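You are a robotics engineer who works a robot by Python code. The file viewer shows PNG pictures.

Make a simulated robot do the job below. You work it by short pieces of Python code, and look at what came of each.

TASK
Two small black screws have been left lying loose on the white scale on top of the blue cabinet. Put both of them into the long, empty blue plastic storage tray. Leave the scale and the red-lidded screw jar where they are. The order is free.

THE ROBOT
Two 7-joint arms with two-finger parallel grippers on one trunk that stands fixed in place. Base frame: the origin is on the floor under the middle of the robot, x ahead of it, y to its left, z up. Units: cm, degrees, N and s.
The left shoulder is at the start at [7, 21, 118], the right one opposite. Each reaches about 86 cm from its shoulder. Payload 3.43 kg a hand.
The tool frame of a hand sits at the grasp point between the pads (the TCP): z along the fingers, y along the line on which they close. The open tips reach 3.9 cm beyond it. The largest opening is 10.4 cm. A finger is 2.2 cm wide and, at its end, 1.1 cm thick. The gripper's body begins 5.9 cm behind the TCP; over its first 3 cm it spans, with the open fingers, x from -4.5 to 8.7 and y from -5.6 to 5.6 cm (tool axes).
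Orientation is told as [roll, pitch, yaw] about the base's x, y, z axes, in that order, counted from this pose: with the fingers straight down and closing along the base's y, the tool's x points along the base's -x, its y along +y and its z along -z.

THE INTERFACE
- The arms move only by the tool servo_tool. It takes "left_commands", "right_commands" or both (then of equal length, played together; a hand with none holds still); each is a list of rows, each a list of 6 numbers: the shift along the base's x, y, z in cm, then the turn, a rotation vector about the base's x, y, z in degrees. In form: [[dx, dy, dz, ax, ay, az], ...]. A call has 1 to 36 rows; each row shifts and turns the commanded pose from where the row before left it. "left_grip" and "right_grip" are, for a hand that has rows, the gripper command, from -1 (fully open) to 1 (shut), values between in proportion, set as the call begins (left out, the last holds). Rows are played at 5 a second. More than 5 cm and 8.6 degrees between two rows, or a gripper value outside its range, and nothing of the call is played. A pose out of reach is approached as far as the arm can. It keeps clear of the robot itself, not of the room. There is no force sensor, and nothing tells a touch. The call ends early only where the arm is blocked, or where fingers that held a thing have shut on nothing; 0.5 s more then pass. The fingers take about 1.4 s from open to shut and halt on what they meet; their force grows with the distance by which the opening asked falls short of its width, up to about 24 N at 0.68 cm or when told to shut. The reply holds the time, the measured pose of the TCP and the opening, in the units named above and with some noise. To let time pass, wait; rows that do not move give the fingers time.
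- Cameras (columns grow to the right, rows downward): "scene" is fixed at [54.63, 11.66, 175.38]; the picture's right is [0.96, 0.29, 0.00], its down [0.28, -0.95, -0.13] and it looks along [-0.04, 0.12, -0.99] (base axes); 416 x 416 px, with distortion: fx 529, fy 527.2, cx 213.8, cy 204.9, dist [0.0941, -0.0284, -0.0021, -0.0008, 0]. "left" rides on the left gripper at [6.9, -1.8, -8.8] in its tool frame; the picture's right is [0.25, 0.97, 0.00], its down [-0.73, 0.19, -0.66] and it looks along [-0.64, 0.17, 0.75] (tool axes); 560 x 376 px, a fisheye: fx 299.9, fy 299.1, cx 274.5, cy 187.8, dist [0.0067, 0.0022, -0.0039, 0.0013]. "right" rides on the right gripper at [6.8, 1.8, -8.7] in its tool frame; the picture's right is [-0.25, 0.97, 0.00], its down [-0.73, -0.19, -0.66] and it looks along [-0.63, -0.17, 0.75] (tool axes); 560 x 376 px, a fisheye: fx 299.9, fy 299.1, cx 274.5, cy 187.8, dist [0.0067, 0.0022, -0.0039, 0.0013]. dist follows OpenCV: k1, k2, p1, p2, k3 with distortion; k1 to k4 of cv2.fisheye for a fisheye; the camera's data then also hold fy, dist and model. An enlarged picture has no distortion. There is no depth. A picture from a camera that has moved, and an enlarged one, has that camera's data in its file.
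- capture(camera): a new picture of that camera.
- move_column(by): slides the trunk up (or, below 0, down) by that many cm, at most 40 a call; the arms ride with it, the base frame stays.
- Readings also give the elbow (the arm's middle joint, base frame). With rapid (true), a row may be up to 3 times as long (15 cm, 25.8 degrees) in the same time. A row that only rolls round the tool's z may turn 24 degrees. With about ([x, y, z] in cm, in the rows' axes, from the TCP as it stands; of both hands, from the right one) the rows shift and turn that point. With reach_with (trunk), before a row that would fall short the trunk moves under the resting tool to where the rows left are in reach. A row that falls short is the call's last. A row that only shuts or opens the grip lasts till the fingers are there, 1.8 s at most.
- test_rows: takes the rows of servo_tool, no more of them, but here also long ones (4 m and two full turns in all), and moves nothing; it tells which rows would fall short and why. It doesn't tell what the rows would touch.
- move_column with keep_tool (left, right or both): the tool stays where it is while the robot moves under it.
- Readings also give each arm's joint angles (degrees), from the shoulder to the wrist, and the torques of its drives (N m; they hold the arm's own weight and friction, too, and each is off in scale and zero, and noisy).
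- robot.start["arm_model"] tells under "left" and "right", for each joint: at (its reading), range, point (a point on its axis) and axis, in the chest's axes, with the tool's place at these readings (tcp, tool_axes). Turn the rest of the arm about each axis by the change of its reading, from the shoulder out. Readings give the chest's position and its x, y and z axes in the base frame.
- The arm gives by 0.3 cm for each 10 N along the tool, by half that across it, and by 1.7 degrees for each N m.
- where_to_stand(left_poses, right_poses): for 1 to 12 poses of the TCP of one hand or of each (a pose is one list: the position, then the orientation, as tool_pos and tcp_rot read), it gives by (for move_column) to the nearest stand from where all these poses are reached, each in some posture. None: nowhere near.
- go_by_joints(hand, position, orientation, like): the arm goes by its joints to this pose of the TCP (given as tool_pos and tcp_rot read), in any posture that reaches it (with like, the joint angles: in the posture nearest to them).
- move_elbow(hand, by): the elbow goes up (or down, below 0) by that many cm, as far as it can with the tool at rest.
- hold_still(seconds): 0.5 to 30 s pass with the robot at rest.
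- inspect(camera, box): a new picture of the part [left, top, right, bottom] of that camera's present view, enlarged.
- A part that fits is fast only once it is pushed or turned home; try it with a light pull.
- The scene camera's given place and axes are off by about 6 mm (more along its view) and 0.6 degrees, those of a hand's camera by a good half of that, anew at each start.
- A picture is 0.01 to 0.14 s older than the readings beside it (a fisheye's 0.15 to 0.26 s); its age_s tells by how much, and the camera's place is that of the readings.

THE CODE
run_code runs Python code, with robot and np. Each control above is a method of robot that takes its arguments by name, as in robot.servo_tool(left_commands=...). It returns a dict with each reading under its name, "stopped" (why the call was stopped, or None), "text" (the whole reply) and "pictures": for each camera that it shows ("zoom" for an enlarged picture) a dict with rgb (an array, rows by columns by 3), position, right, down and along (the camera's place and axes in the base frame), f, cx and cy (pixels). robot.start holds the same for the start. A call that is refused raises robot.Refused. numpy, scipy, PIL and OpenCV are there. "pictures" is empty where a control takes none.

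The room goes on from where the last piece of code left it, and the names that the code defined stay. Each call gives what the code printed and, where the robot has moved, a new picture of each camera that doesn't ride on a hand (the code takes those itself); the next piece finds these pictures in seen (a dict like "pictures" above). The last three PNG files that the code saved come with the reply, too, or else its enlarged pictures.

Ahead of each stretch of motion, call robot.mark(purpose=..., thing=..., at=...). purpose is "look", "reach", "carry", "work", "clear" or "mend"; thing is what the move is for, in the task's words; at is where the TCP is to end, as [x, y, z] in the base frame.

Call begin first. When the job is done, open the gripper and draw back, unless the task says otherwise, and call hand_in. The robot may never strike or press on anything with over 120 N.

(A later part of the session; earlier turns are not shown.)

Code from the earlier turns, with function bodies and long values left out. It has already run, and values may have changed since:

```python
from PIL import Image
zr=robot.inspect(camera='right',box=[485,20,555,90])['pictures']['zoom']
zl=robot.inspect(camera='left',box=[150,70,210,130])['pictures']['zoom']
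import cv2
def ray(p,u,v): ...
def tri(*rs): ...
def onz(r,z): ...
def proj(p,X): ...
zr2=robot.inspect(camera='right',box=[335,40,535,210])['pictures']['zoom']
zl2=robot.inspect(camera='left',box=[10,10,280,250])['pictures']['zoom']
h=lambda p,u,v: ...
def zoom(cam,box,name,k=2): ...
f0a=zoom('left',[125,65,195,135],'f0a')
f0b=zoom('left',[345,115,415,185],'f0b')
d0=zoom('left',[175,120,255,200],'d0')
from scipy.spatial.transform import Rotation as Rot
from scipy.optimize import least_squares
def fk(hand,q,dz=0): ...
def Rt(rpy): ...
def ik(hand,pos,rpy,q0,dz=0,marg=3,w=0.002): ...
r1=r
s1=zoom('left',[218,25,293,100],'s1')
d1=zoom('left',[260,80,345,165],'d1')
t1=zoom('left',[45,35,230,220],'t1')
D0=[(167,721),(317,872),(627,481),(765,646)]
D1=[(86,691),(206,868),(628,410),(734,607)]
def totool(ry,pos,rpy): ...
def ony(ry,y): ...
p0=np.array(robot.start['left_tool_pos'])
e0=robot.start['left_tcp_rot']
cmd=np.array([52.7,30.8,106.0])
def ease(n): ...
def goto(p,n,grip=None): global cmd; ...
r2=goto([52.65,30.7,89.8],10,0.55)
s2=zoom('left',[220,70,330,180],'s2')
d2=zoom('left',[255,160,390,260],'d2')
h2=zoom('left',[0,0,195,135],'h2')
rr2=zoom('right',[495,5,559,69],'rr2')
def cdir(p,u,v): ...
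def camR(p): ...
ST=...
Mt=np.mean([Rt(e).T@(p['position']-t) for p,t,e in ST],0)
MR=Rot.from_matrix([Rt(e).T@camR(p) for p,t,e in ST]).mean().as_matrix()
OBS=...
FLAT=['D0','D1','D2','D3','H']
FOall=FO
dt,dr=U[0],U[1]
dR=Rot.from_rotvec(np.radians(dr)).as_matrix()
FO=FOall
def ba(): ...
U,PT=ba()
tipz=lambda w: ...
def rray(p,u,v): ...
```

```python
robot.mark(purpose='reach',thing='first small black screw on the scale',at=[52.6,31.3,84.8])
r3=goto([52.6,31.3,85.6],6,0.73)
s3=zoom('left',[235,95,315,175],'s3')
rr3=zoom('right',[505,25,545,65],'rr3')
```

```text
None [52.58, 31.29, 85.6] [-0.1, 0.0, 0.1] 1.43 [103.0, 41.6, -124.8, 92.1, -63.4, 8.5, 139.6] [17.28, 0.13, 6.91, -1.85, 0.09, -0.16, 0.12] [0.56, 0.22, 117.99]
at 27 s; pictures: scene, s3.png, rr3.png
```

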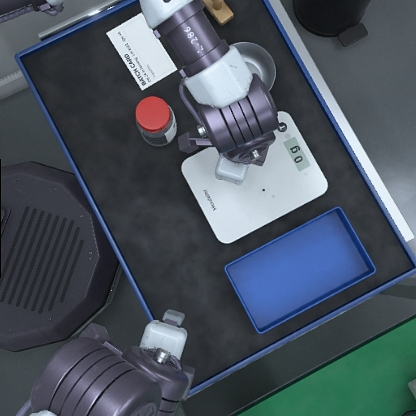

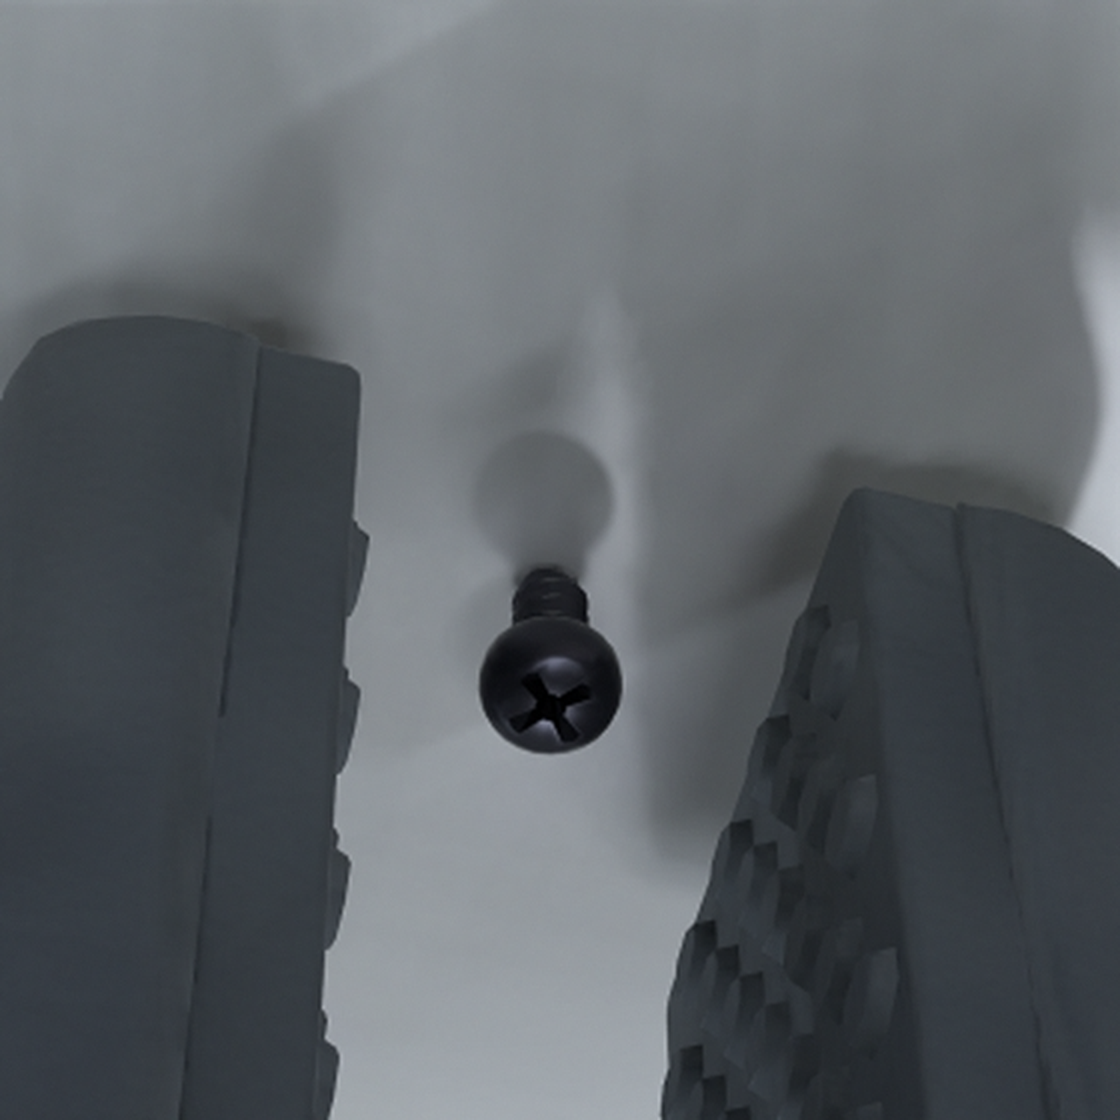

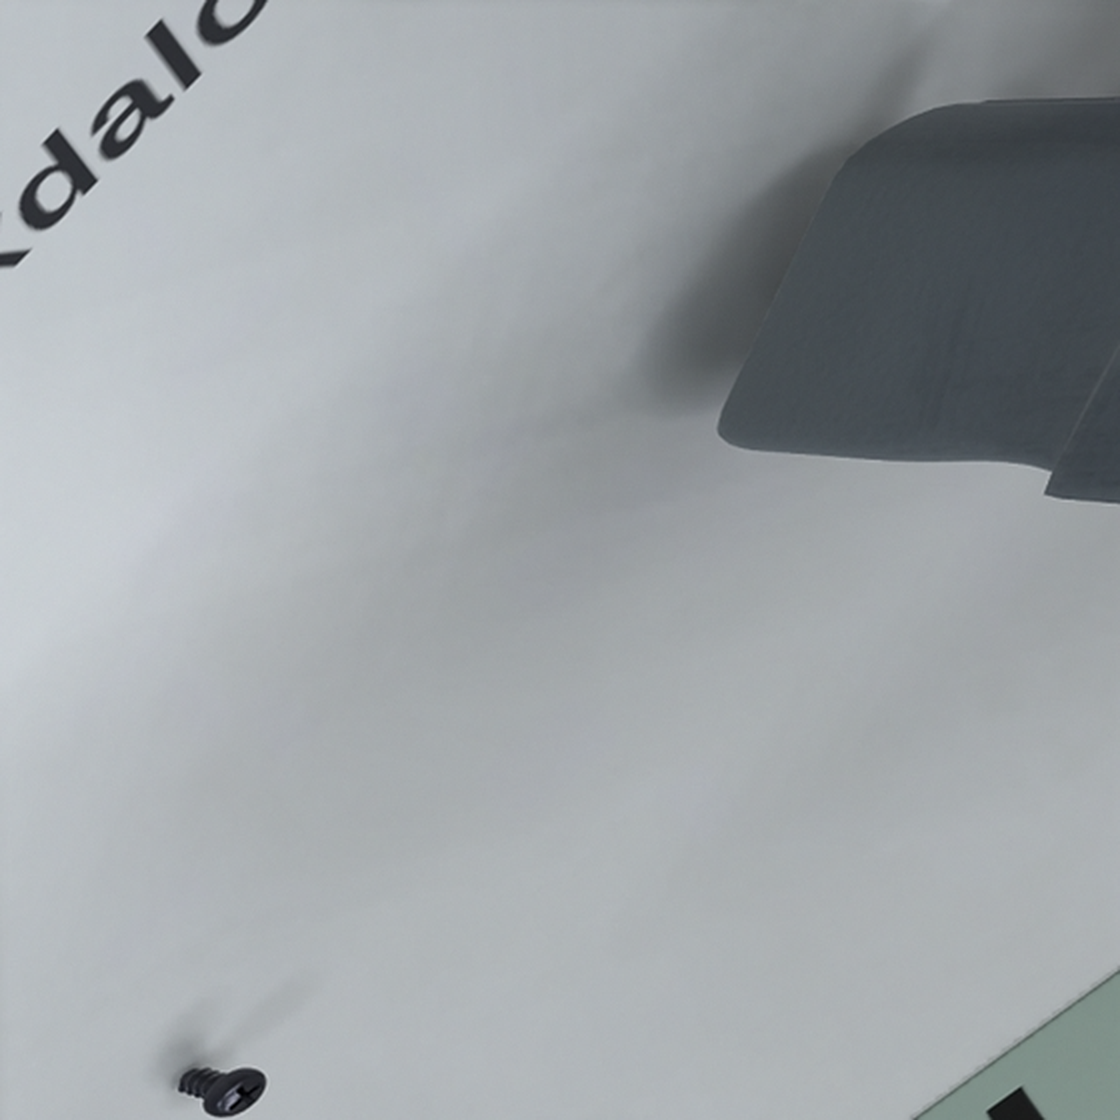

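```python
ST.append((s3,np.array(r3['left_tool_pos']),r3['left_tcp_rot']))
OBS['A'].append((3,cdir(s3,550.5,684)))
FO=FOall+[(cdir(s3,361,367),1,-.715),(cdir(s3,853,485),1,.715),(cdir(s3,664,1000),-1,.715)]
U,PT=ba()
print(tipz(1.43),tipz(.45))
def lray(p,u,v,e=(0,0,0)): return p['position']+Rt(e)@U[0],camR(p)@Rot.from_rotvec(np.radians(U[1])).as_matrix()@cdir(p,u,v)
def blob(p,u,v,rad):
    g=p['rgb'].astype(float).mean(2);u/=2;v/=2;rad/=2
    row=g[int(round(v))-1:int(round(v))+2,int(u-rad*1.4):int(u+rad*1.4)].mean(0)
    xs=np.arange(len(row));xi=np.linspace(0,len(row)-1,2000);ri=np.interp(xi,xs,row)
    dk=np.percentile(row,25);a=xi[np.argmax(ri<(row[0]+dk)/2)];b=xi[::-1][np.argmax(ri[::-1]<(row[-1]+dk)/2)]
    return (b-a)/p['f']
for p,u,v,rad in((s1,863,264.5,30),(s2,650,368,40),(s3,550.5,684,72)):
    dep=(PT['A']-lray(p,u,v)[0])@p['along'];print(blob(p,u,v,rad),dep,blob(p,u,v,rad)*dep)
print('foot',onz(lray(s3,550,595),U[4][3]))
```

```text
cost 27.83853740748204 111
dt [ 0.2   0.13 -0.12] dr [-0.23  0.41  0.02] right [-0.26 -0.08  0.41] [0.12 0.35 0.59] finger,ztop,slope [1.067, 0.08, 3.891, 82.552, 0.363] [0.01 0.01 0.05 0.1  0.  ]
A [52.6  31.36 83.11] [0.05 0.03 0.1 ]
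B [59.04 27.8  83.07] [0.07 0.04 0.11]
D0 [64.15 32.96 82.55] [0.08 0.04 0.1 ]
D1 [65.86 34.67 82.56] [0.09 0.05 0.1 ]
D2 [59.87 37.25 82.55] [0.07 0.05 0.1 ]
D3 [61.57 38.95 82.56] [0.08 0.05 0.1 ]
T [59.29 40.15 82.81] [0.07 0.05 0.1 ]
H [51.97 22.15 82.55] [0.05 0.04 0.1 ]
C1 [56.43 12.64 83.79] [0.08 0.08 0.12]
C2 [65.23  3.87 83.63] [0.12 0.12 0.14]
2.263529543983241 2.0858778274858008
0.016113340168124143 28.90761028821613 0.4657981580215917
0.028053925632860764 16.520089404927152 0.46345335961403733
0.03532705772553659 13.33672189841211 0.47114714437463256
foot [52.62 31.44 82.55]
at 27 s; pictures: none, as the robot has not moved
```

```python
r4=goto([52.6,31.37,84.86],3)
s4=zoom('left',[235,95,315,175],'s4')
rr4=zoom('right',[500,35,559,110],'rr4')
```

```text
None [52.44, 31.37, 85.1] [0.0, 0.0, 0.1] 1.42 [102.4, 41.7, -124.8, 91.9, -63.0, 8.1, 139.5] [15.71, -0.66, 6.97, -1.34, 0.31, -0.08, 0.21] [0.53, 0.2, 118.0]
at 32 s; pictures: scene, s4.png, rr4.png
```

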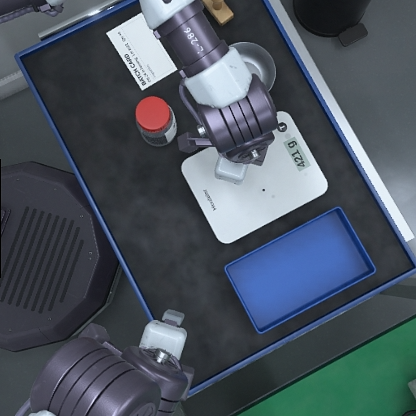

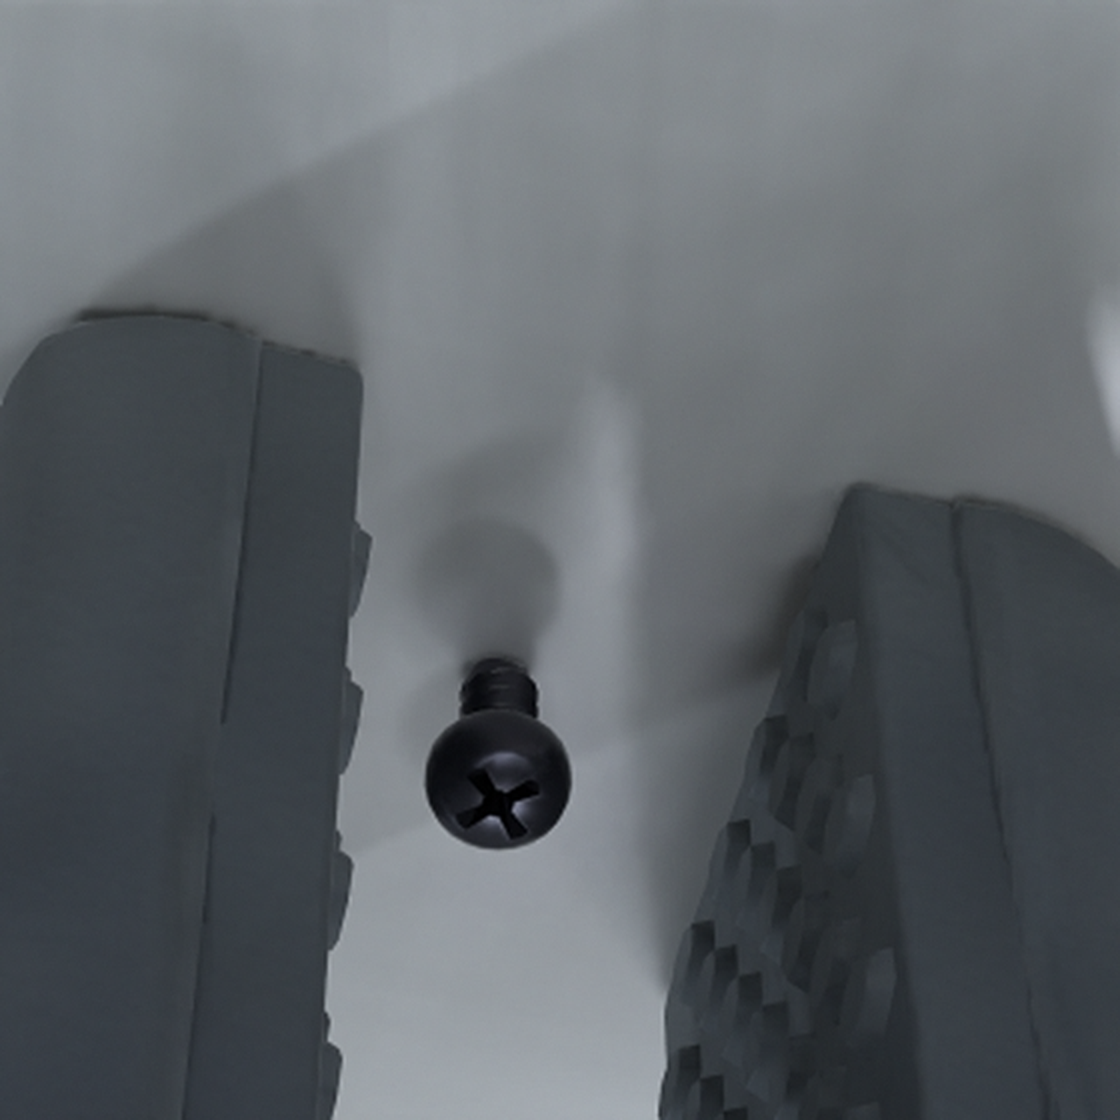

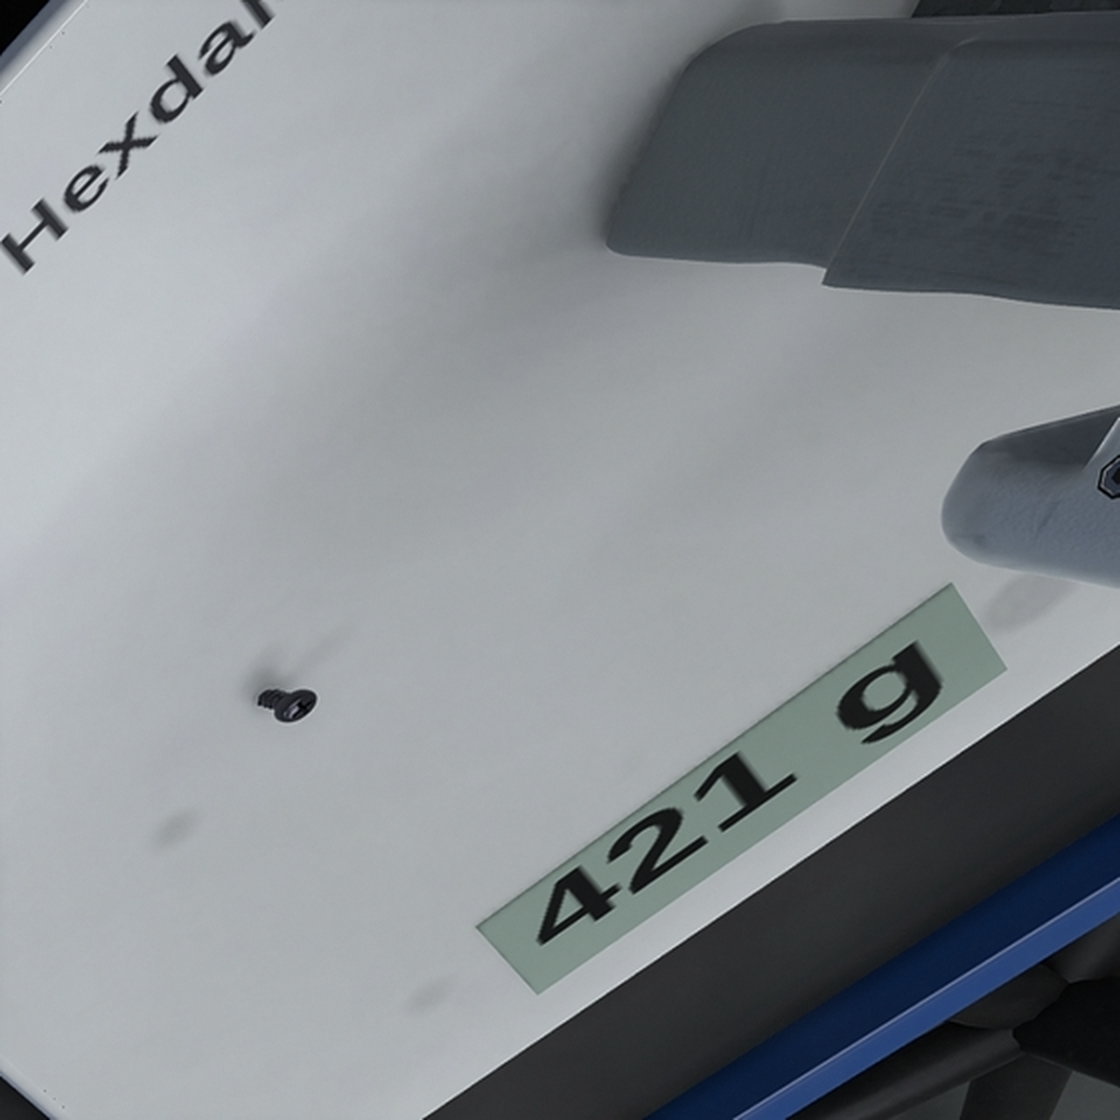

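```python
r=goto([52.58,31.31,85.1],1)
r5=robot.servo_tool(left_commands=[[0]*6],left_grip=1.0);print(r5['stopped'],r5['left_tool_pos'],r5['left_gripper_width'])
s5=zoom('left',[235,95,315,175],'s5')
```

```text
None [52.67, 31.3, 85.17] [-0.1, 0.0, 0.1] 1.44 [102.5, 41.8, -124.8, 91.9, -63.2, 8.2, 139.4] [17.83, 0.08, 6.96, -1.37, 0.04, -0.06, 0.14] [0.57, 0.21, 117.99]
None [52.65, 31.45, 85.19] 0.43
at 34 s; pictures: scene, s5.png
```

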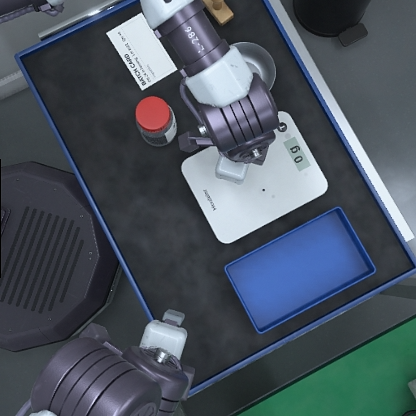

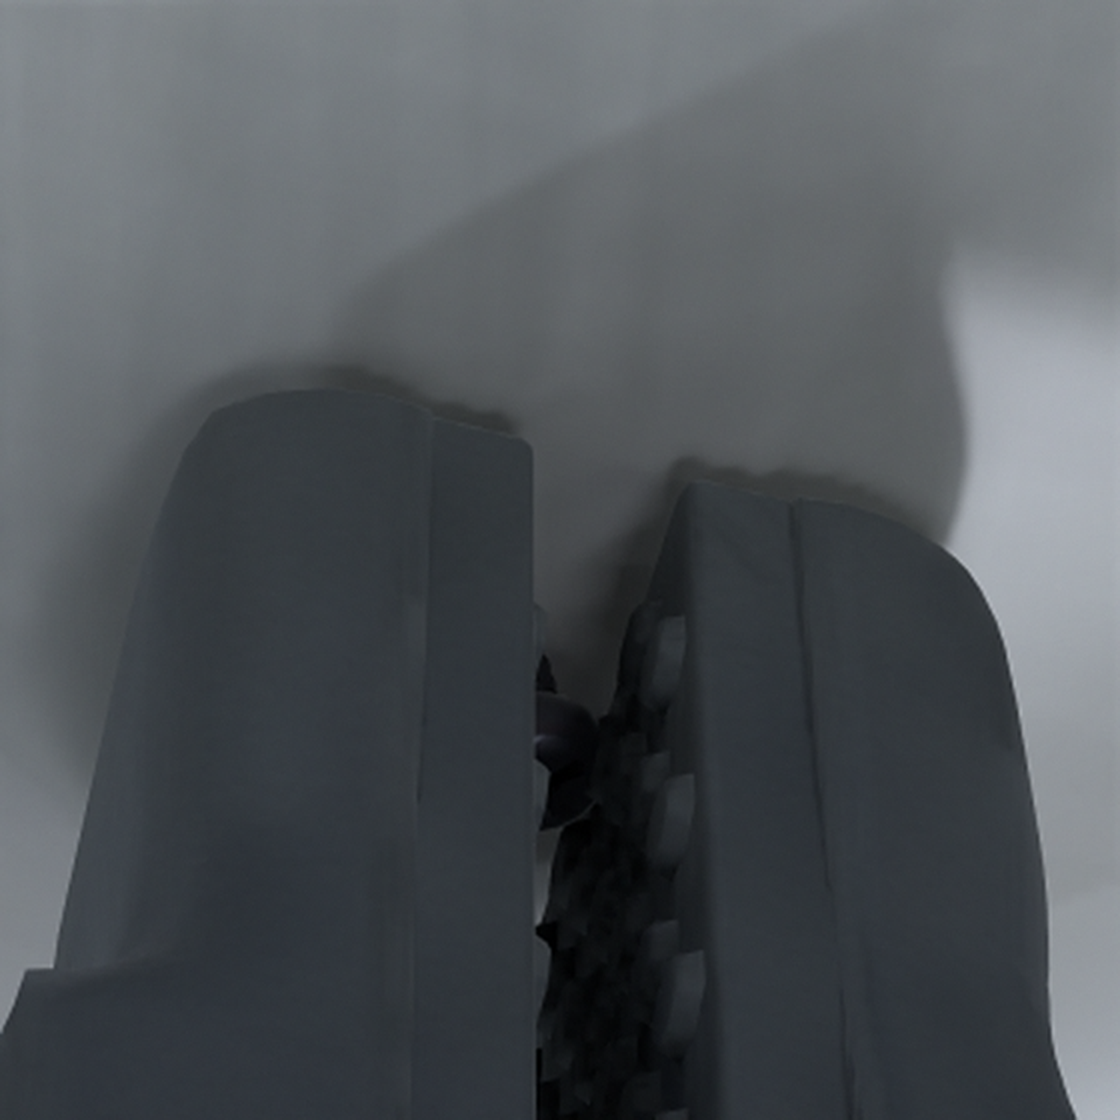

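```python
def zat(ry,xy):
    o,d=ry;t=((np.array(xy)-o[:2])@d[:2])/(d[:2]@d[:2]);return (o+t*d).round(2)
print(zat(lray(t1,537,192),PT['C1'][:2]),zat(lray(h2,462,762),PT['C1'][:2]),zat(rray(zr2,312,405),PT['C1'][:2]))
print('inner',zat(lray(t1,258,460),PT['C2'][:2]+[0,.4]),zat(lray(h2,228,1022),PT['C2'][:2]+[0,.4]))
C3=onz(lray(t1,1081,881),83.75);C4=onz(lray(t1,810,1009),83.75);print(C3,C4)
print('inner',zat(lray(t1,826,950),C4[:2]+[-.4,0]),zat(rray(zr2,725,740),C3[:2]+[0,-.4]))
```

```text
[56.4  12.62 80.97] [56.39 12.61 80.9 ] [56.33 12.74 80.95]
inner [65.31  4.33 81.28] [65.28  4.3  81.21]
[72.55 28.71 83.75] [81.24 19.9  83.75]
inner [80.79 19.71 81.06] [72.46 28.4  81.05]
at 34 s; pictures: none, as the robot has not moved
```

```python
def arc(p,ztop,n,grip=None,play=True):
    global cmd
    p=np.array(p,float);a=cmd.copy();t=np.linspace(0,1,400)[:,None]
    zc=(ztop-(a[2]+p[2])/8)/0.75
    c1=np.r_[a[:2],zc];c2=np.r_[p[:2],zc]
    B=(1-t)**3*a+3*(1-t)**2*t*c1+3*(1-t)*t*t*c2+t**3*p
    L=np.r_[0,np.cumsum(np.linalg.norm(np.diff(B,axis=0),axis=1))]
    W=np.array([np.interp(ease(n)*L[-1],L,B[:,i]) for i in range(3)]).T
    rows=[[*d.round(4).tolist(),0,0,0] for d in np.diff(W,axis=0)]
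    tx=robot.test_rows(left_commands=rows)['text']
    if not play or 'every row' not in tx: print(tx,W);return
    kw={} if grip is None else {'left_grip':grip}
    r=robot.servo_tool(left_commands=rows,**kw);cmd=p
    print(r['stopped'],r['left_tool_pos'],r['left_tcp_rot'],r['left_gripper_width'],r['left_joint angles'],r['left_joint torques'],r['chest position'])
    return r
robot.mark(purpose='carry',thing='first small black screw into the blue storage tray',at=[65.5,14.3,84.0])
r6=arc([65.5,14.3,84.0],90.5,15)
L6=robot.capture(camera='left')['pictures']['left'];Image.fromarray(L6['rgb']).resize((1120,752),Image.LANCZOS).save('L6.png')
s6=zoom('left',[235,95,315,175],'s6')
```

```text
None [65.62, 14.38, 84.05] [-0.1, 0.0, 0.0] 0.43 [92.0, 2.5, -127.5, 39.3, -65.4, 29.4, 132.7] [23.23, 1.73, 3.38, -3.79, 0.01, -0.15, 0.12] [0.6, 0.01, 118.01]
at 39 s; pictures: scene, L6.png, s6.png
```

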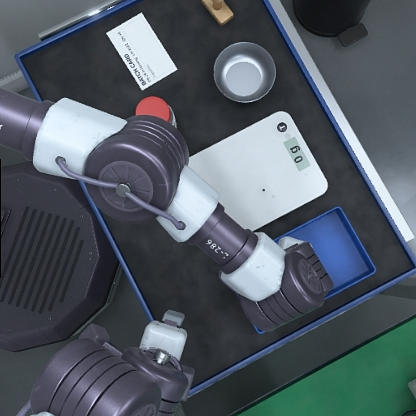

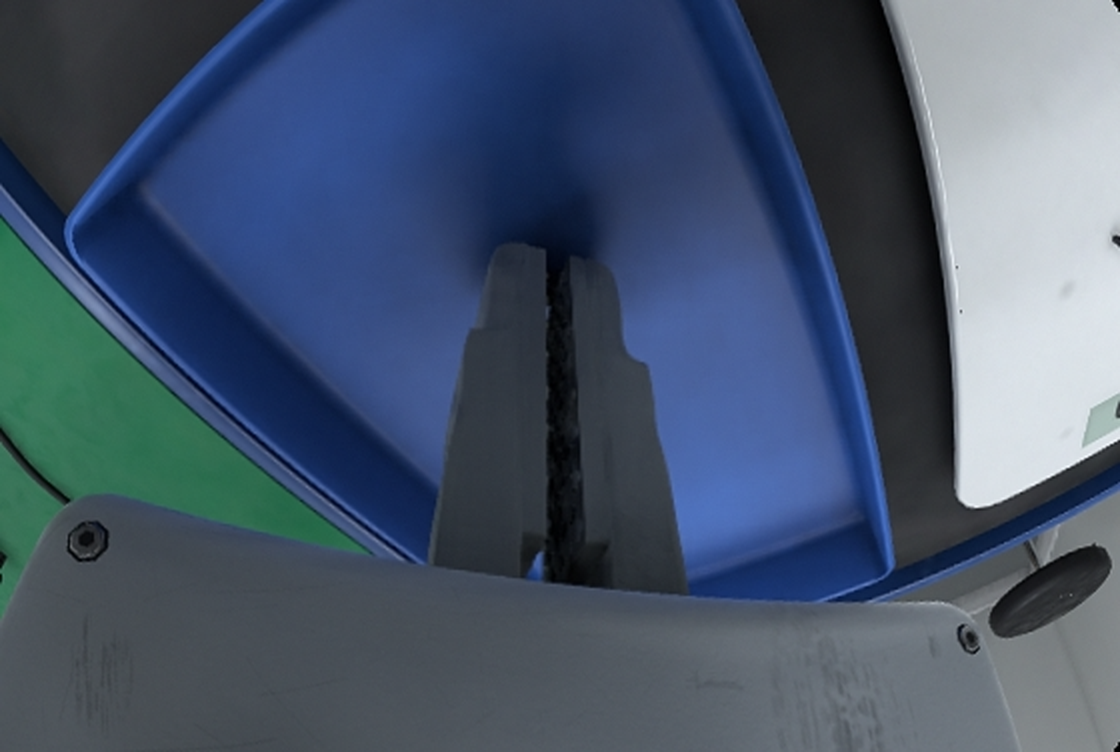

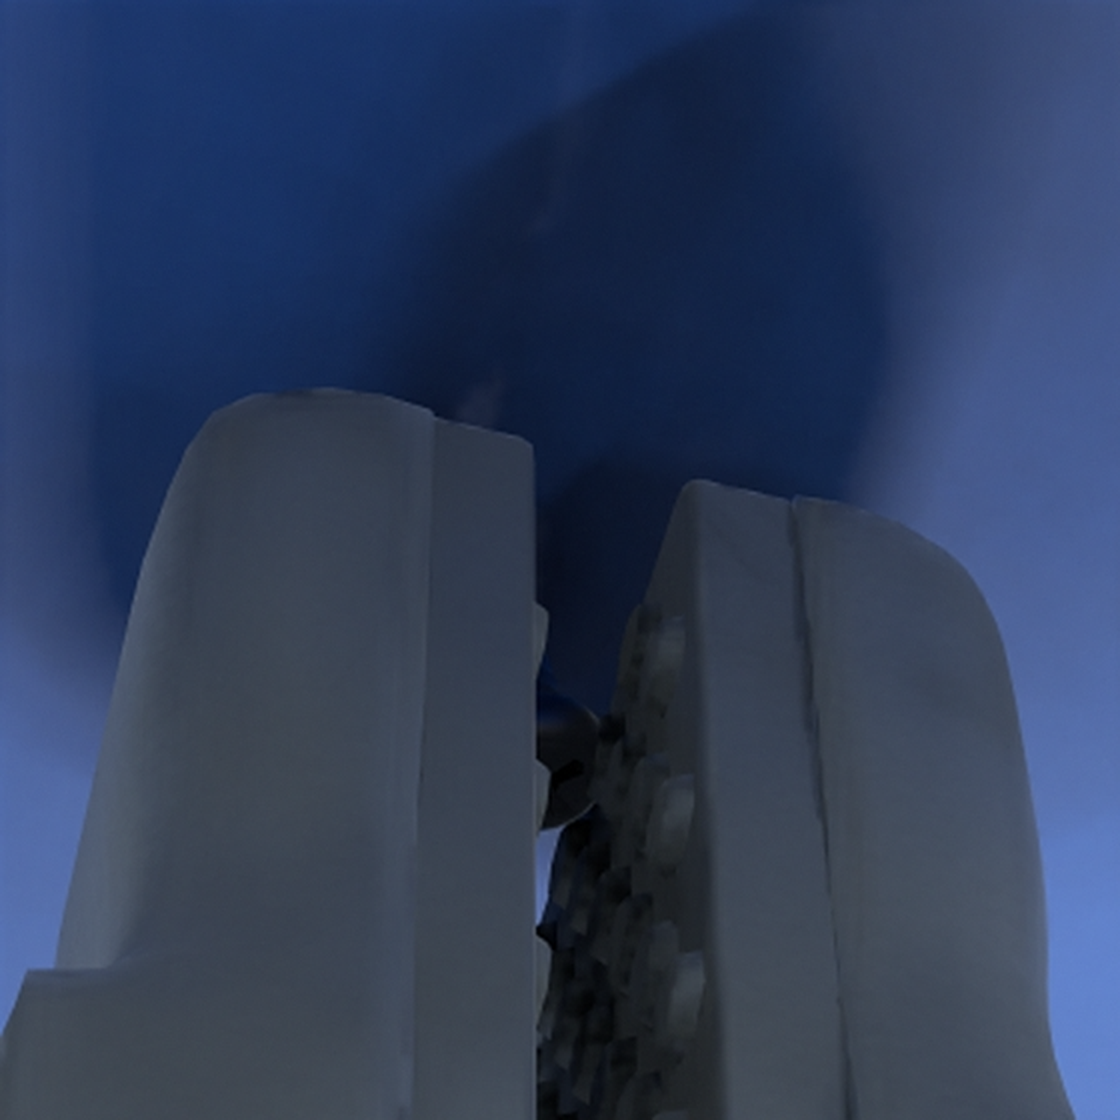

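```python
robot.mark(purpose='clear',thing='first small black screw in the blue storage tray',at=[65.5,14.3,84.0])
r7=robot.servo_tool(left_commands=[[0]*6],left_grip=0.72);print(r7['stopped'],r7['left_tool_pos'],r7['left_gripper_width'])
s7=zoom('left',[215,75,335,195],'s7')
```

```text
None [65.62, 14.37, 84.11] 1.47
at 40 s; pictures: scene, s7.png
```

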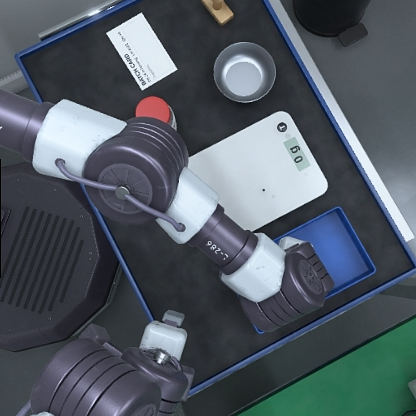

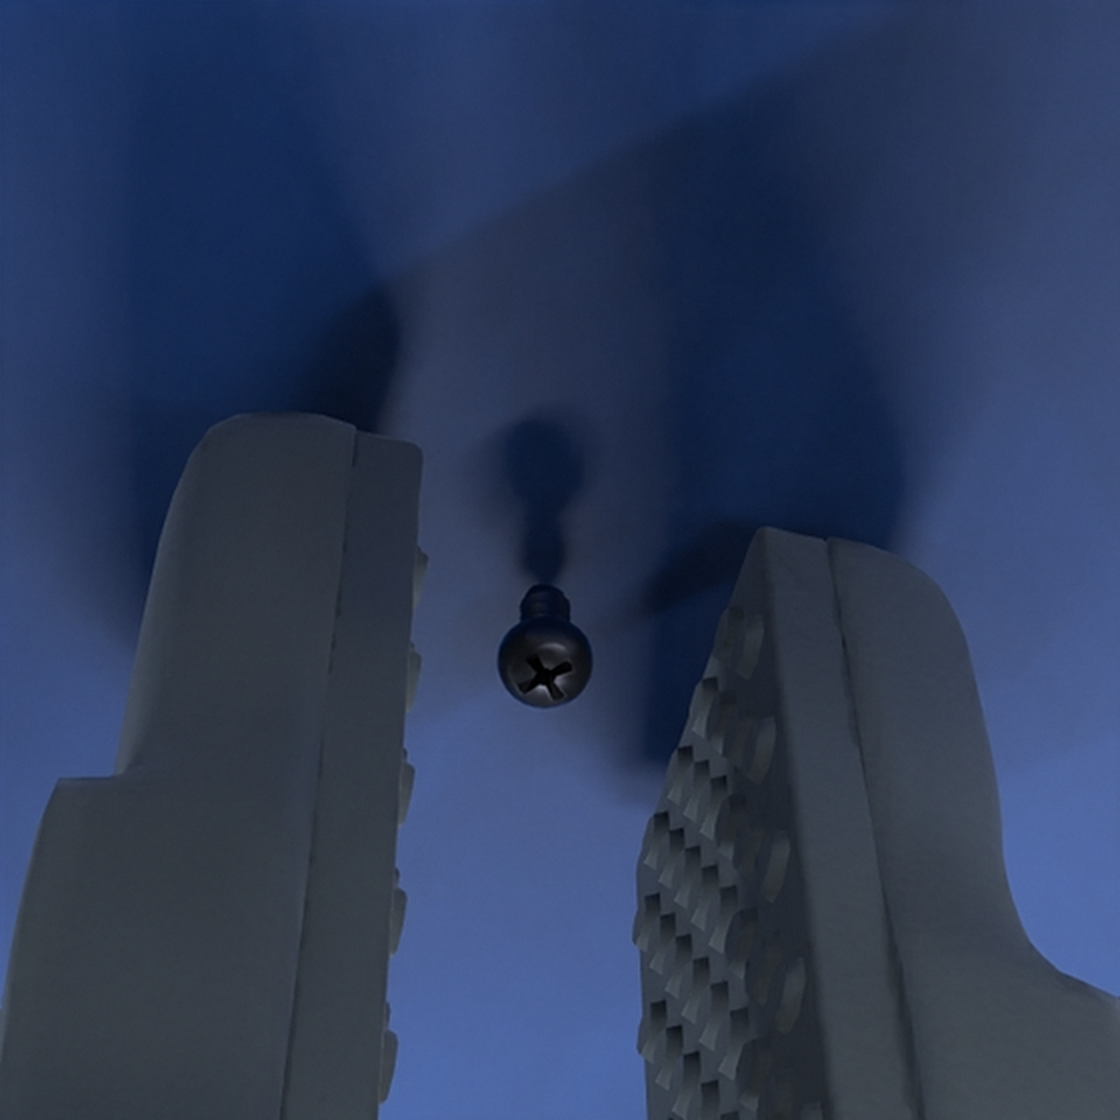

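```python
robot.mark(purpose='reach',thing='second small black screw on the scale',at=[59.0,27.8,85.2])
r8=arc([58.95,27.8,86.2],89.8,13)
s8=zoom('left',[235,95,315,175],'s8')
```

```text
None [58.78, 28.06, 86.23] [-0.3, 0.0, 0.0] 1.47 [98.7, 31.2, -120.0, 73.8, -67.2, 14.0, 133.4] [20.25, 0.4, 6.56, -2.29, 0.03, -0.1, 0.19] [0.49, 0.12, 118.05]
at 43 s; pictures: scene, s8.png
```

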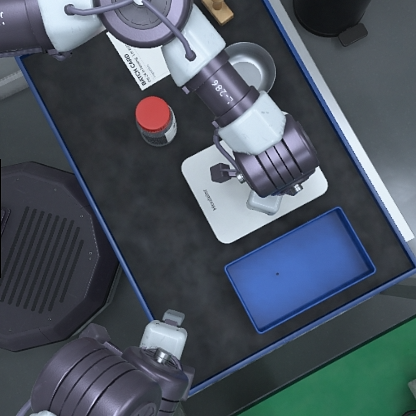

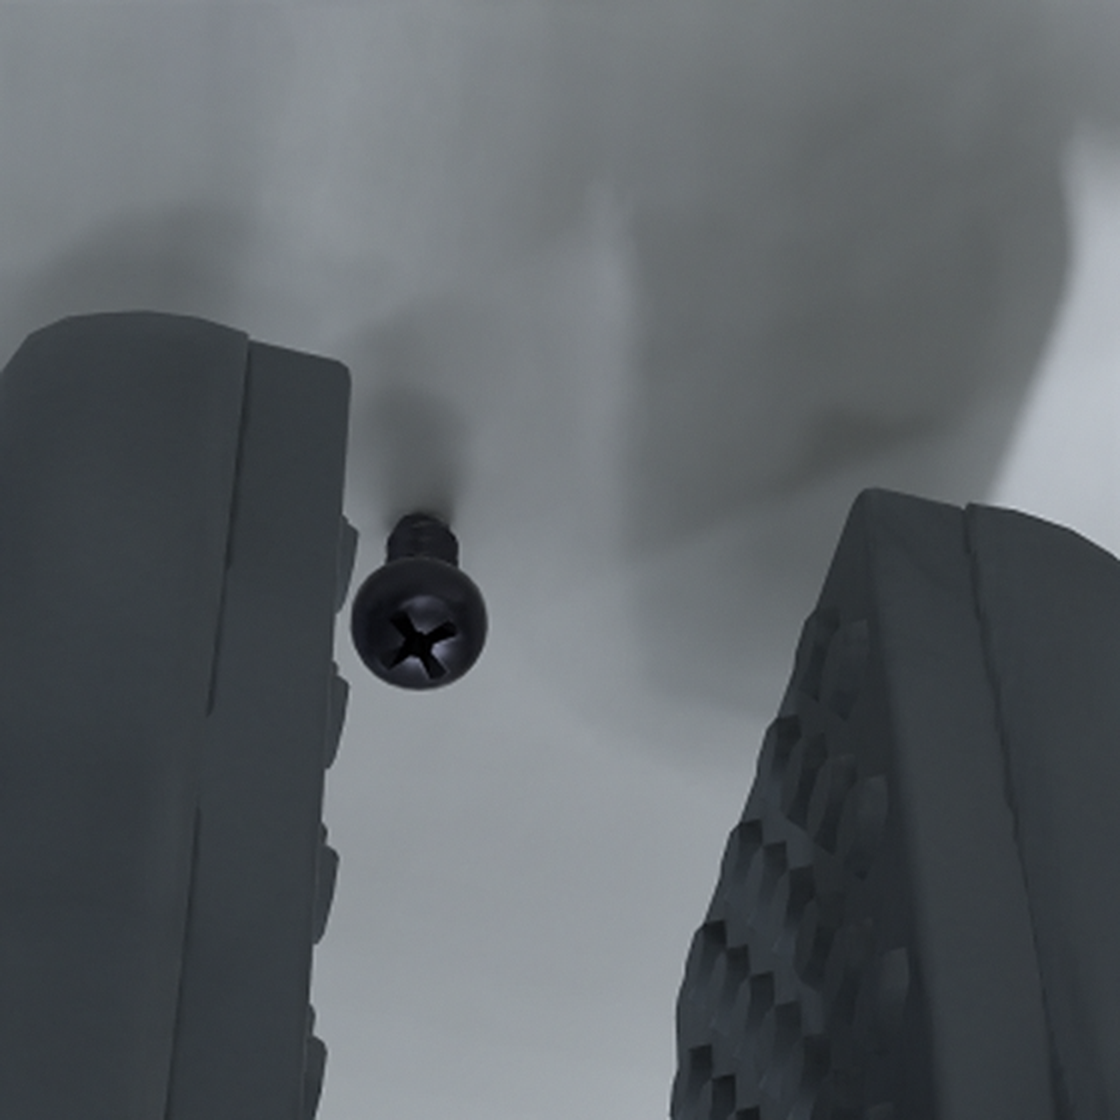

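```python
rq=robot.inspect(camera='left',box=[235,95,315,175]);s8b=rq['pictures']['zoom'];print(rq['text'][:300])
Image.fromarray(s8b['rgb']).resize((1120,1120),Image.LANCZOS).save('s8b.png')
print(s8['position'],s8b['position'])
for p,uv,rr in ((s3,(550.5,684),r3),(s4,(498,779),r4),(s8,(419,623),r8)):
    X=onz(lray(p,*uv),83.11);print(X,X-rr['left_tool_pos'])
```

```text
6.68 times; it has an f, cx and cy of its own
[52.09 26.11 94.86] [51.91 26.23 94.91]
[52.63 31.44 83.11] [ 0.05  0.15 -2.49]
[52.66 31.46 83.11] [ 0.22  0.09 -1.99]
[59.09 27.73 83.11] [ 0.31 -0.33 -3.12]
at 47 s; pictures: s8b.png
```

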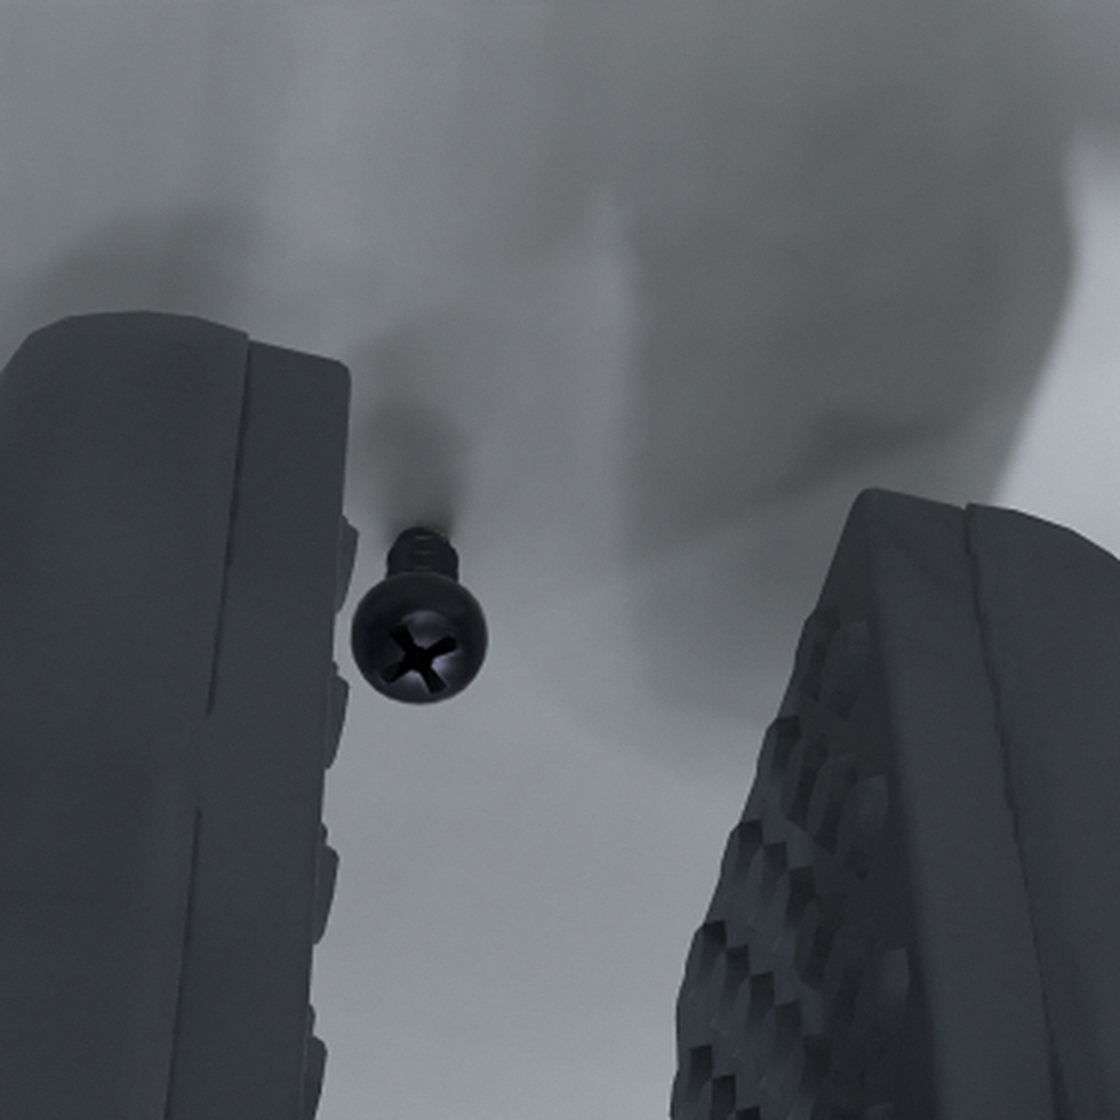

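```python
def intool(p,u,v,z):
    o=Mt+U[0];d=MR@Rot.from_rotvec(np.radians(U[1])).as_matrix()@cdir(p,u,v);return o+d*(z-o[2])/d[2]
print(intool(s4,498,779,1.70),intool(s3,550.5,684,2.25))
off=intool(s8b,419,637,2.88);print(off)
tgt=[cmd[0]-off[0],cmd[1]+off[1],85.15];print(tgt)
r9=goto(tgt,4)
s9=zoom('left',[235,95,315,175],'s9')
rr9=zoom('right',[500,55,559,125],'rr9',1)
```

```text
[ 0.07 -0.11  1.7 ] [0.11 0.06 2.25]
[-0.21 -0.32  2.88]
[np.float64(59.15769181721041), np.float64(27.477518548609666), 85.15]
None [59.22, 27.47, 85.08] [-0.3, 0.0, 0.0] 1.47 [97.3, 29.9, -120.0, 71.6, -66.5, 14.0, 133.0] [20.23, 0.58, 6.59, -2.2, -0.05, -0.17, 0.1] [0.5, 0.11, 118.05]
at 53 s; pictures: scene, s9.png, rr9.png
```

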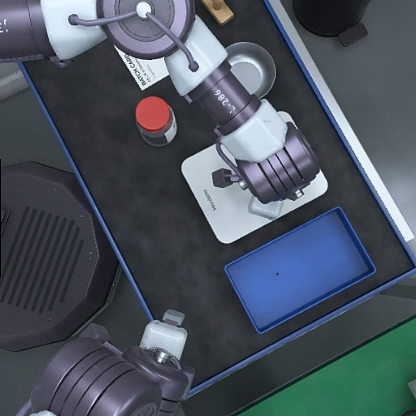

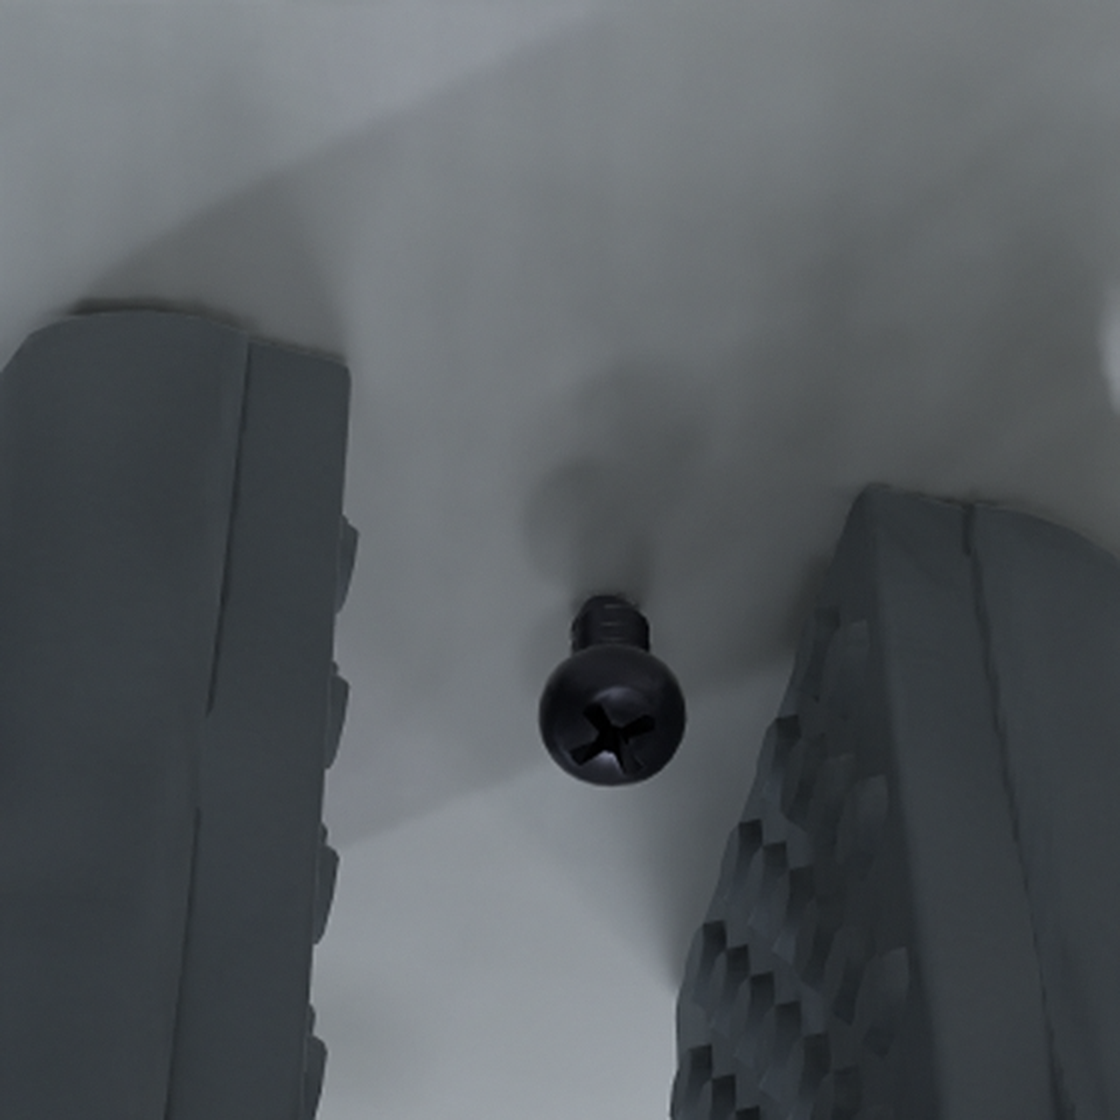

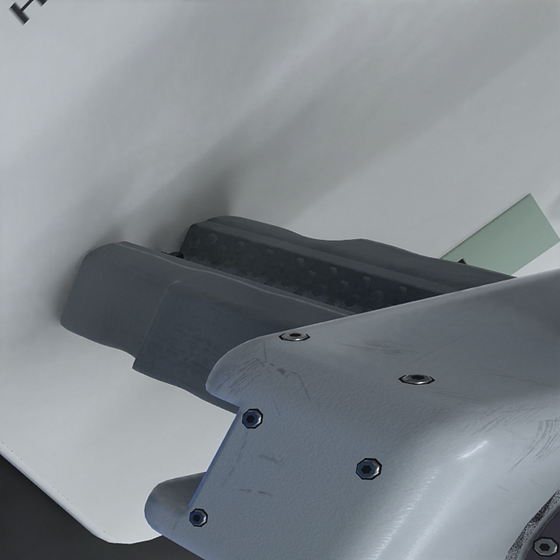

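```python
def head(p):
    g=cv2.GaussianBlur(p['rgb'].mean(2).astype(np.uint8),(3,3),0)
    c=cv2.HoughCircles(g,cv2.HOUGH_GRADIENT,1,200,param1=60,param2=15,minRadius=32,maxRadius=40)[0,0];return 2*c[0],2*c[1]
s9b=zoom('left',[235,95,315,175],'s9b',1);uv=head(s9b);off=intool(s9b,*uv,1.72);print(uv,off)
assert abs(off[0])<.7 and abs(off[1])<.4
if abs(off[1])>0.08:
    goto([cmd[0]-0.5*off[0],cmd[1]+0.9*off[1],85.17],1)
    s9c=zoom('left',[235,95,315,175],'s9c',1);uv=head(s9c);off=intool(s9c,*uv,1.74);print(uv,off)
if abs(off[1])<0.12:
    r10=robot.servo_tool(left_commands=[[0]*6],left_grip=1.0);print(r10['stopped'],r10['left_tool_pos'],r10['left_gripper_width'])
    s10=zoom('left',[235,95,315,175],'s10')
```

```text
(np.float32(617.0), np.float32(699.0)) [0.44 0.18 1.72]
None [59.03, 27.62, 85.13] [-0.3, 0.0, 0.1] 1.47 [97.4, 30.3, -119.9, 72.3, -66.6, 13.8, 133.2] [21.21, 1.61, 7.22, -1.84, -0.02, -0.18, 0.25] [0.49, 0.13, 118.05]
(np.float32(571.0), np.float32(715.0)) [0.33 0.06 1.74]
None [59.0, 27.63, 85.11] 0.43
at 58 s; pictures: scene, s9b.png, s9c.png, s10.png
```

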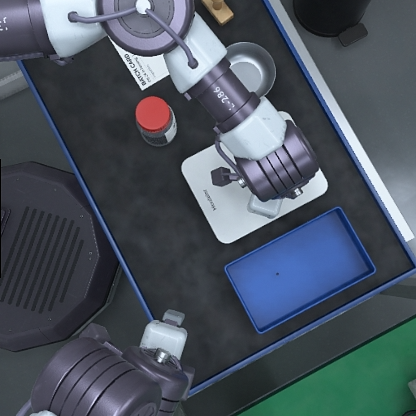

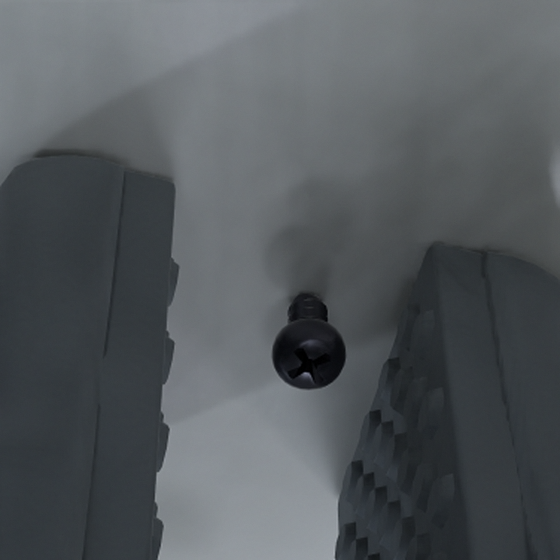

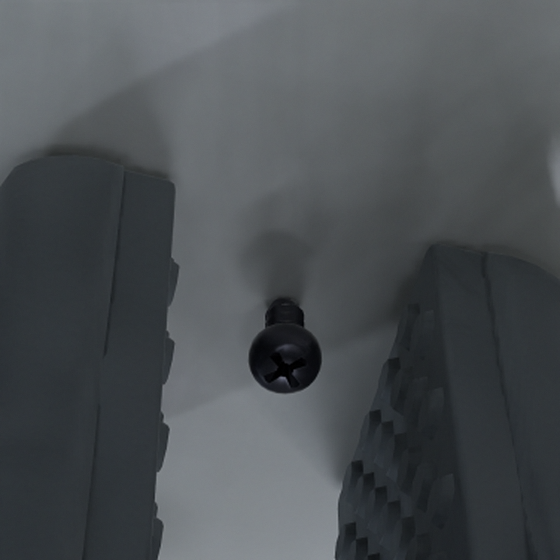

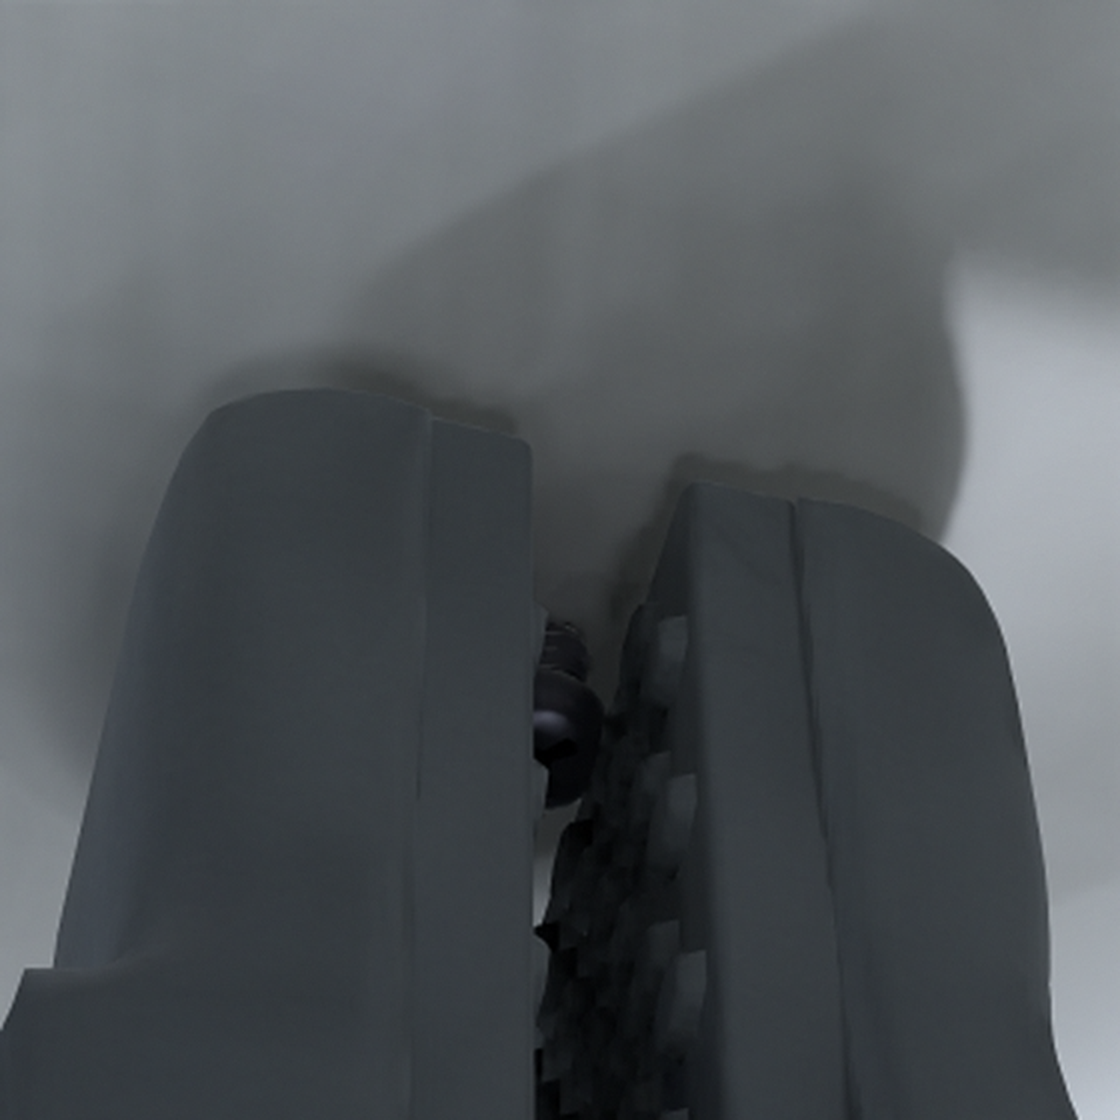

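```python
robot.mark(purpose='carry',thing='second small black screw into the blue storage tray',at=[67.1,17.4,83.95])
r11=arc([67.1,17.4,83.95],89.6,12)
if r11:
    s11=zoom('left',[175,65,335,225],'s11')
```

```text
None [67.19, 17.44, 83.99] [-0.1, -0.1, 0.0] 0.43 [89.3, -0.4, -136.4, 25.9, -64.3, 40.1, 126.3] [24.09, 1.31, 2.3, -4.04, 0.07, -0.1, 0.14] [0.63, 0.08, 117.88]
at 62 s; pictures: scene, s11.png
```

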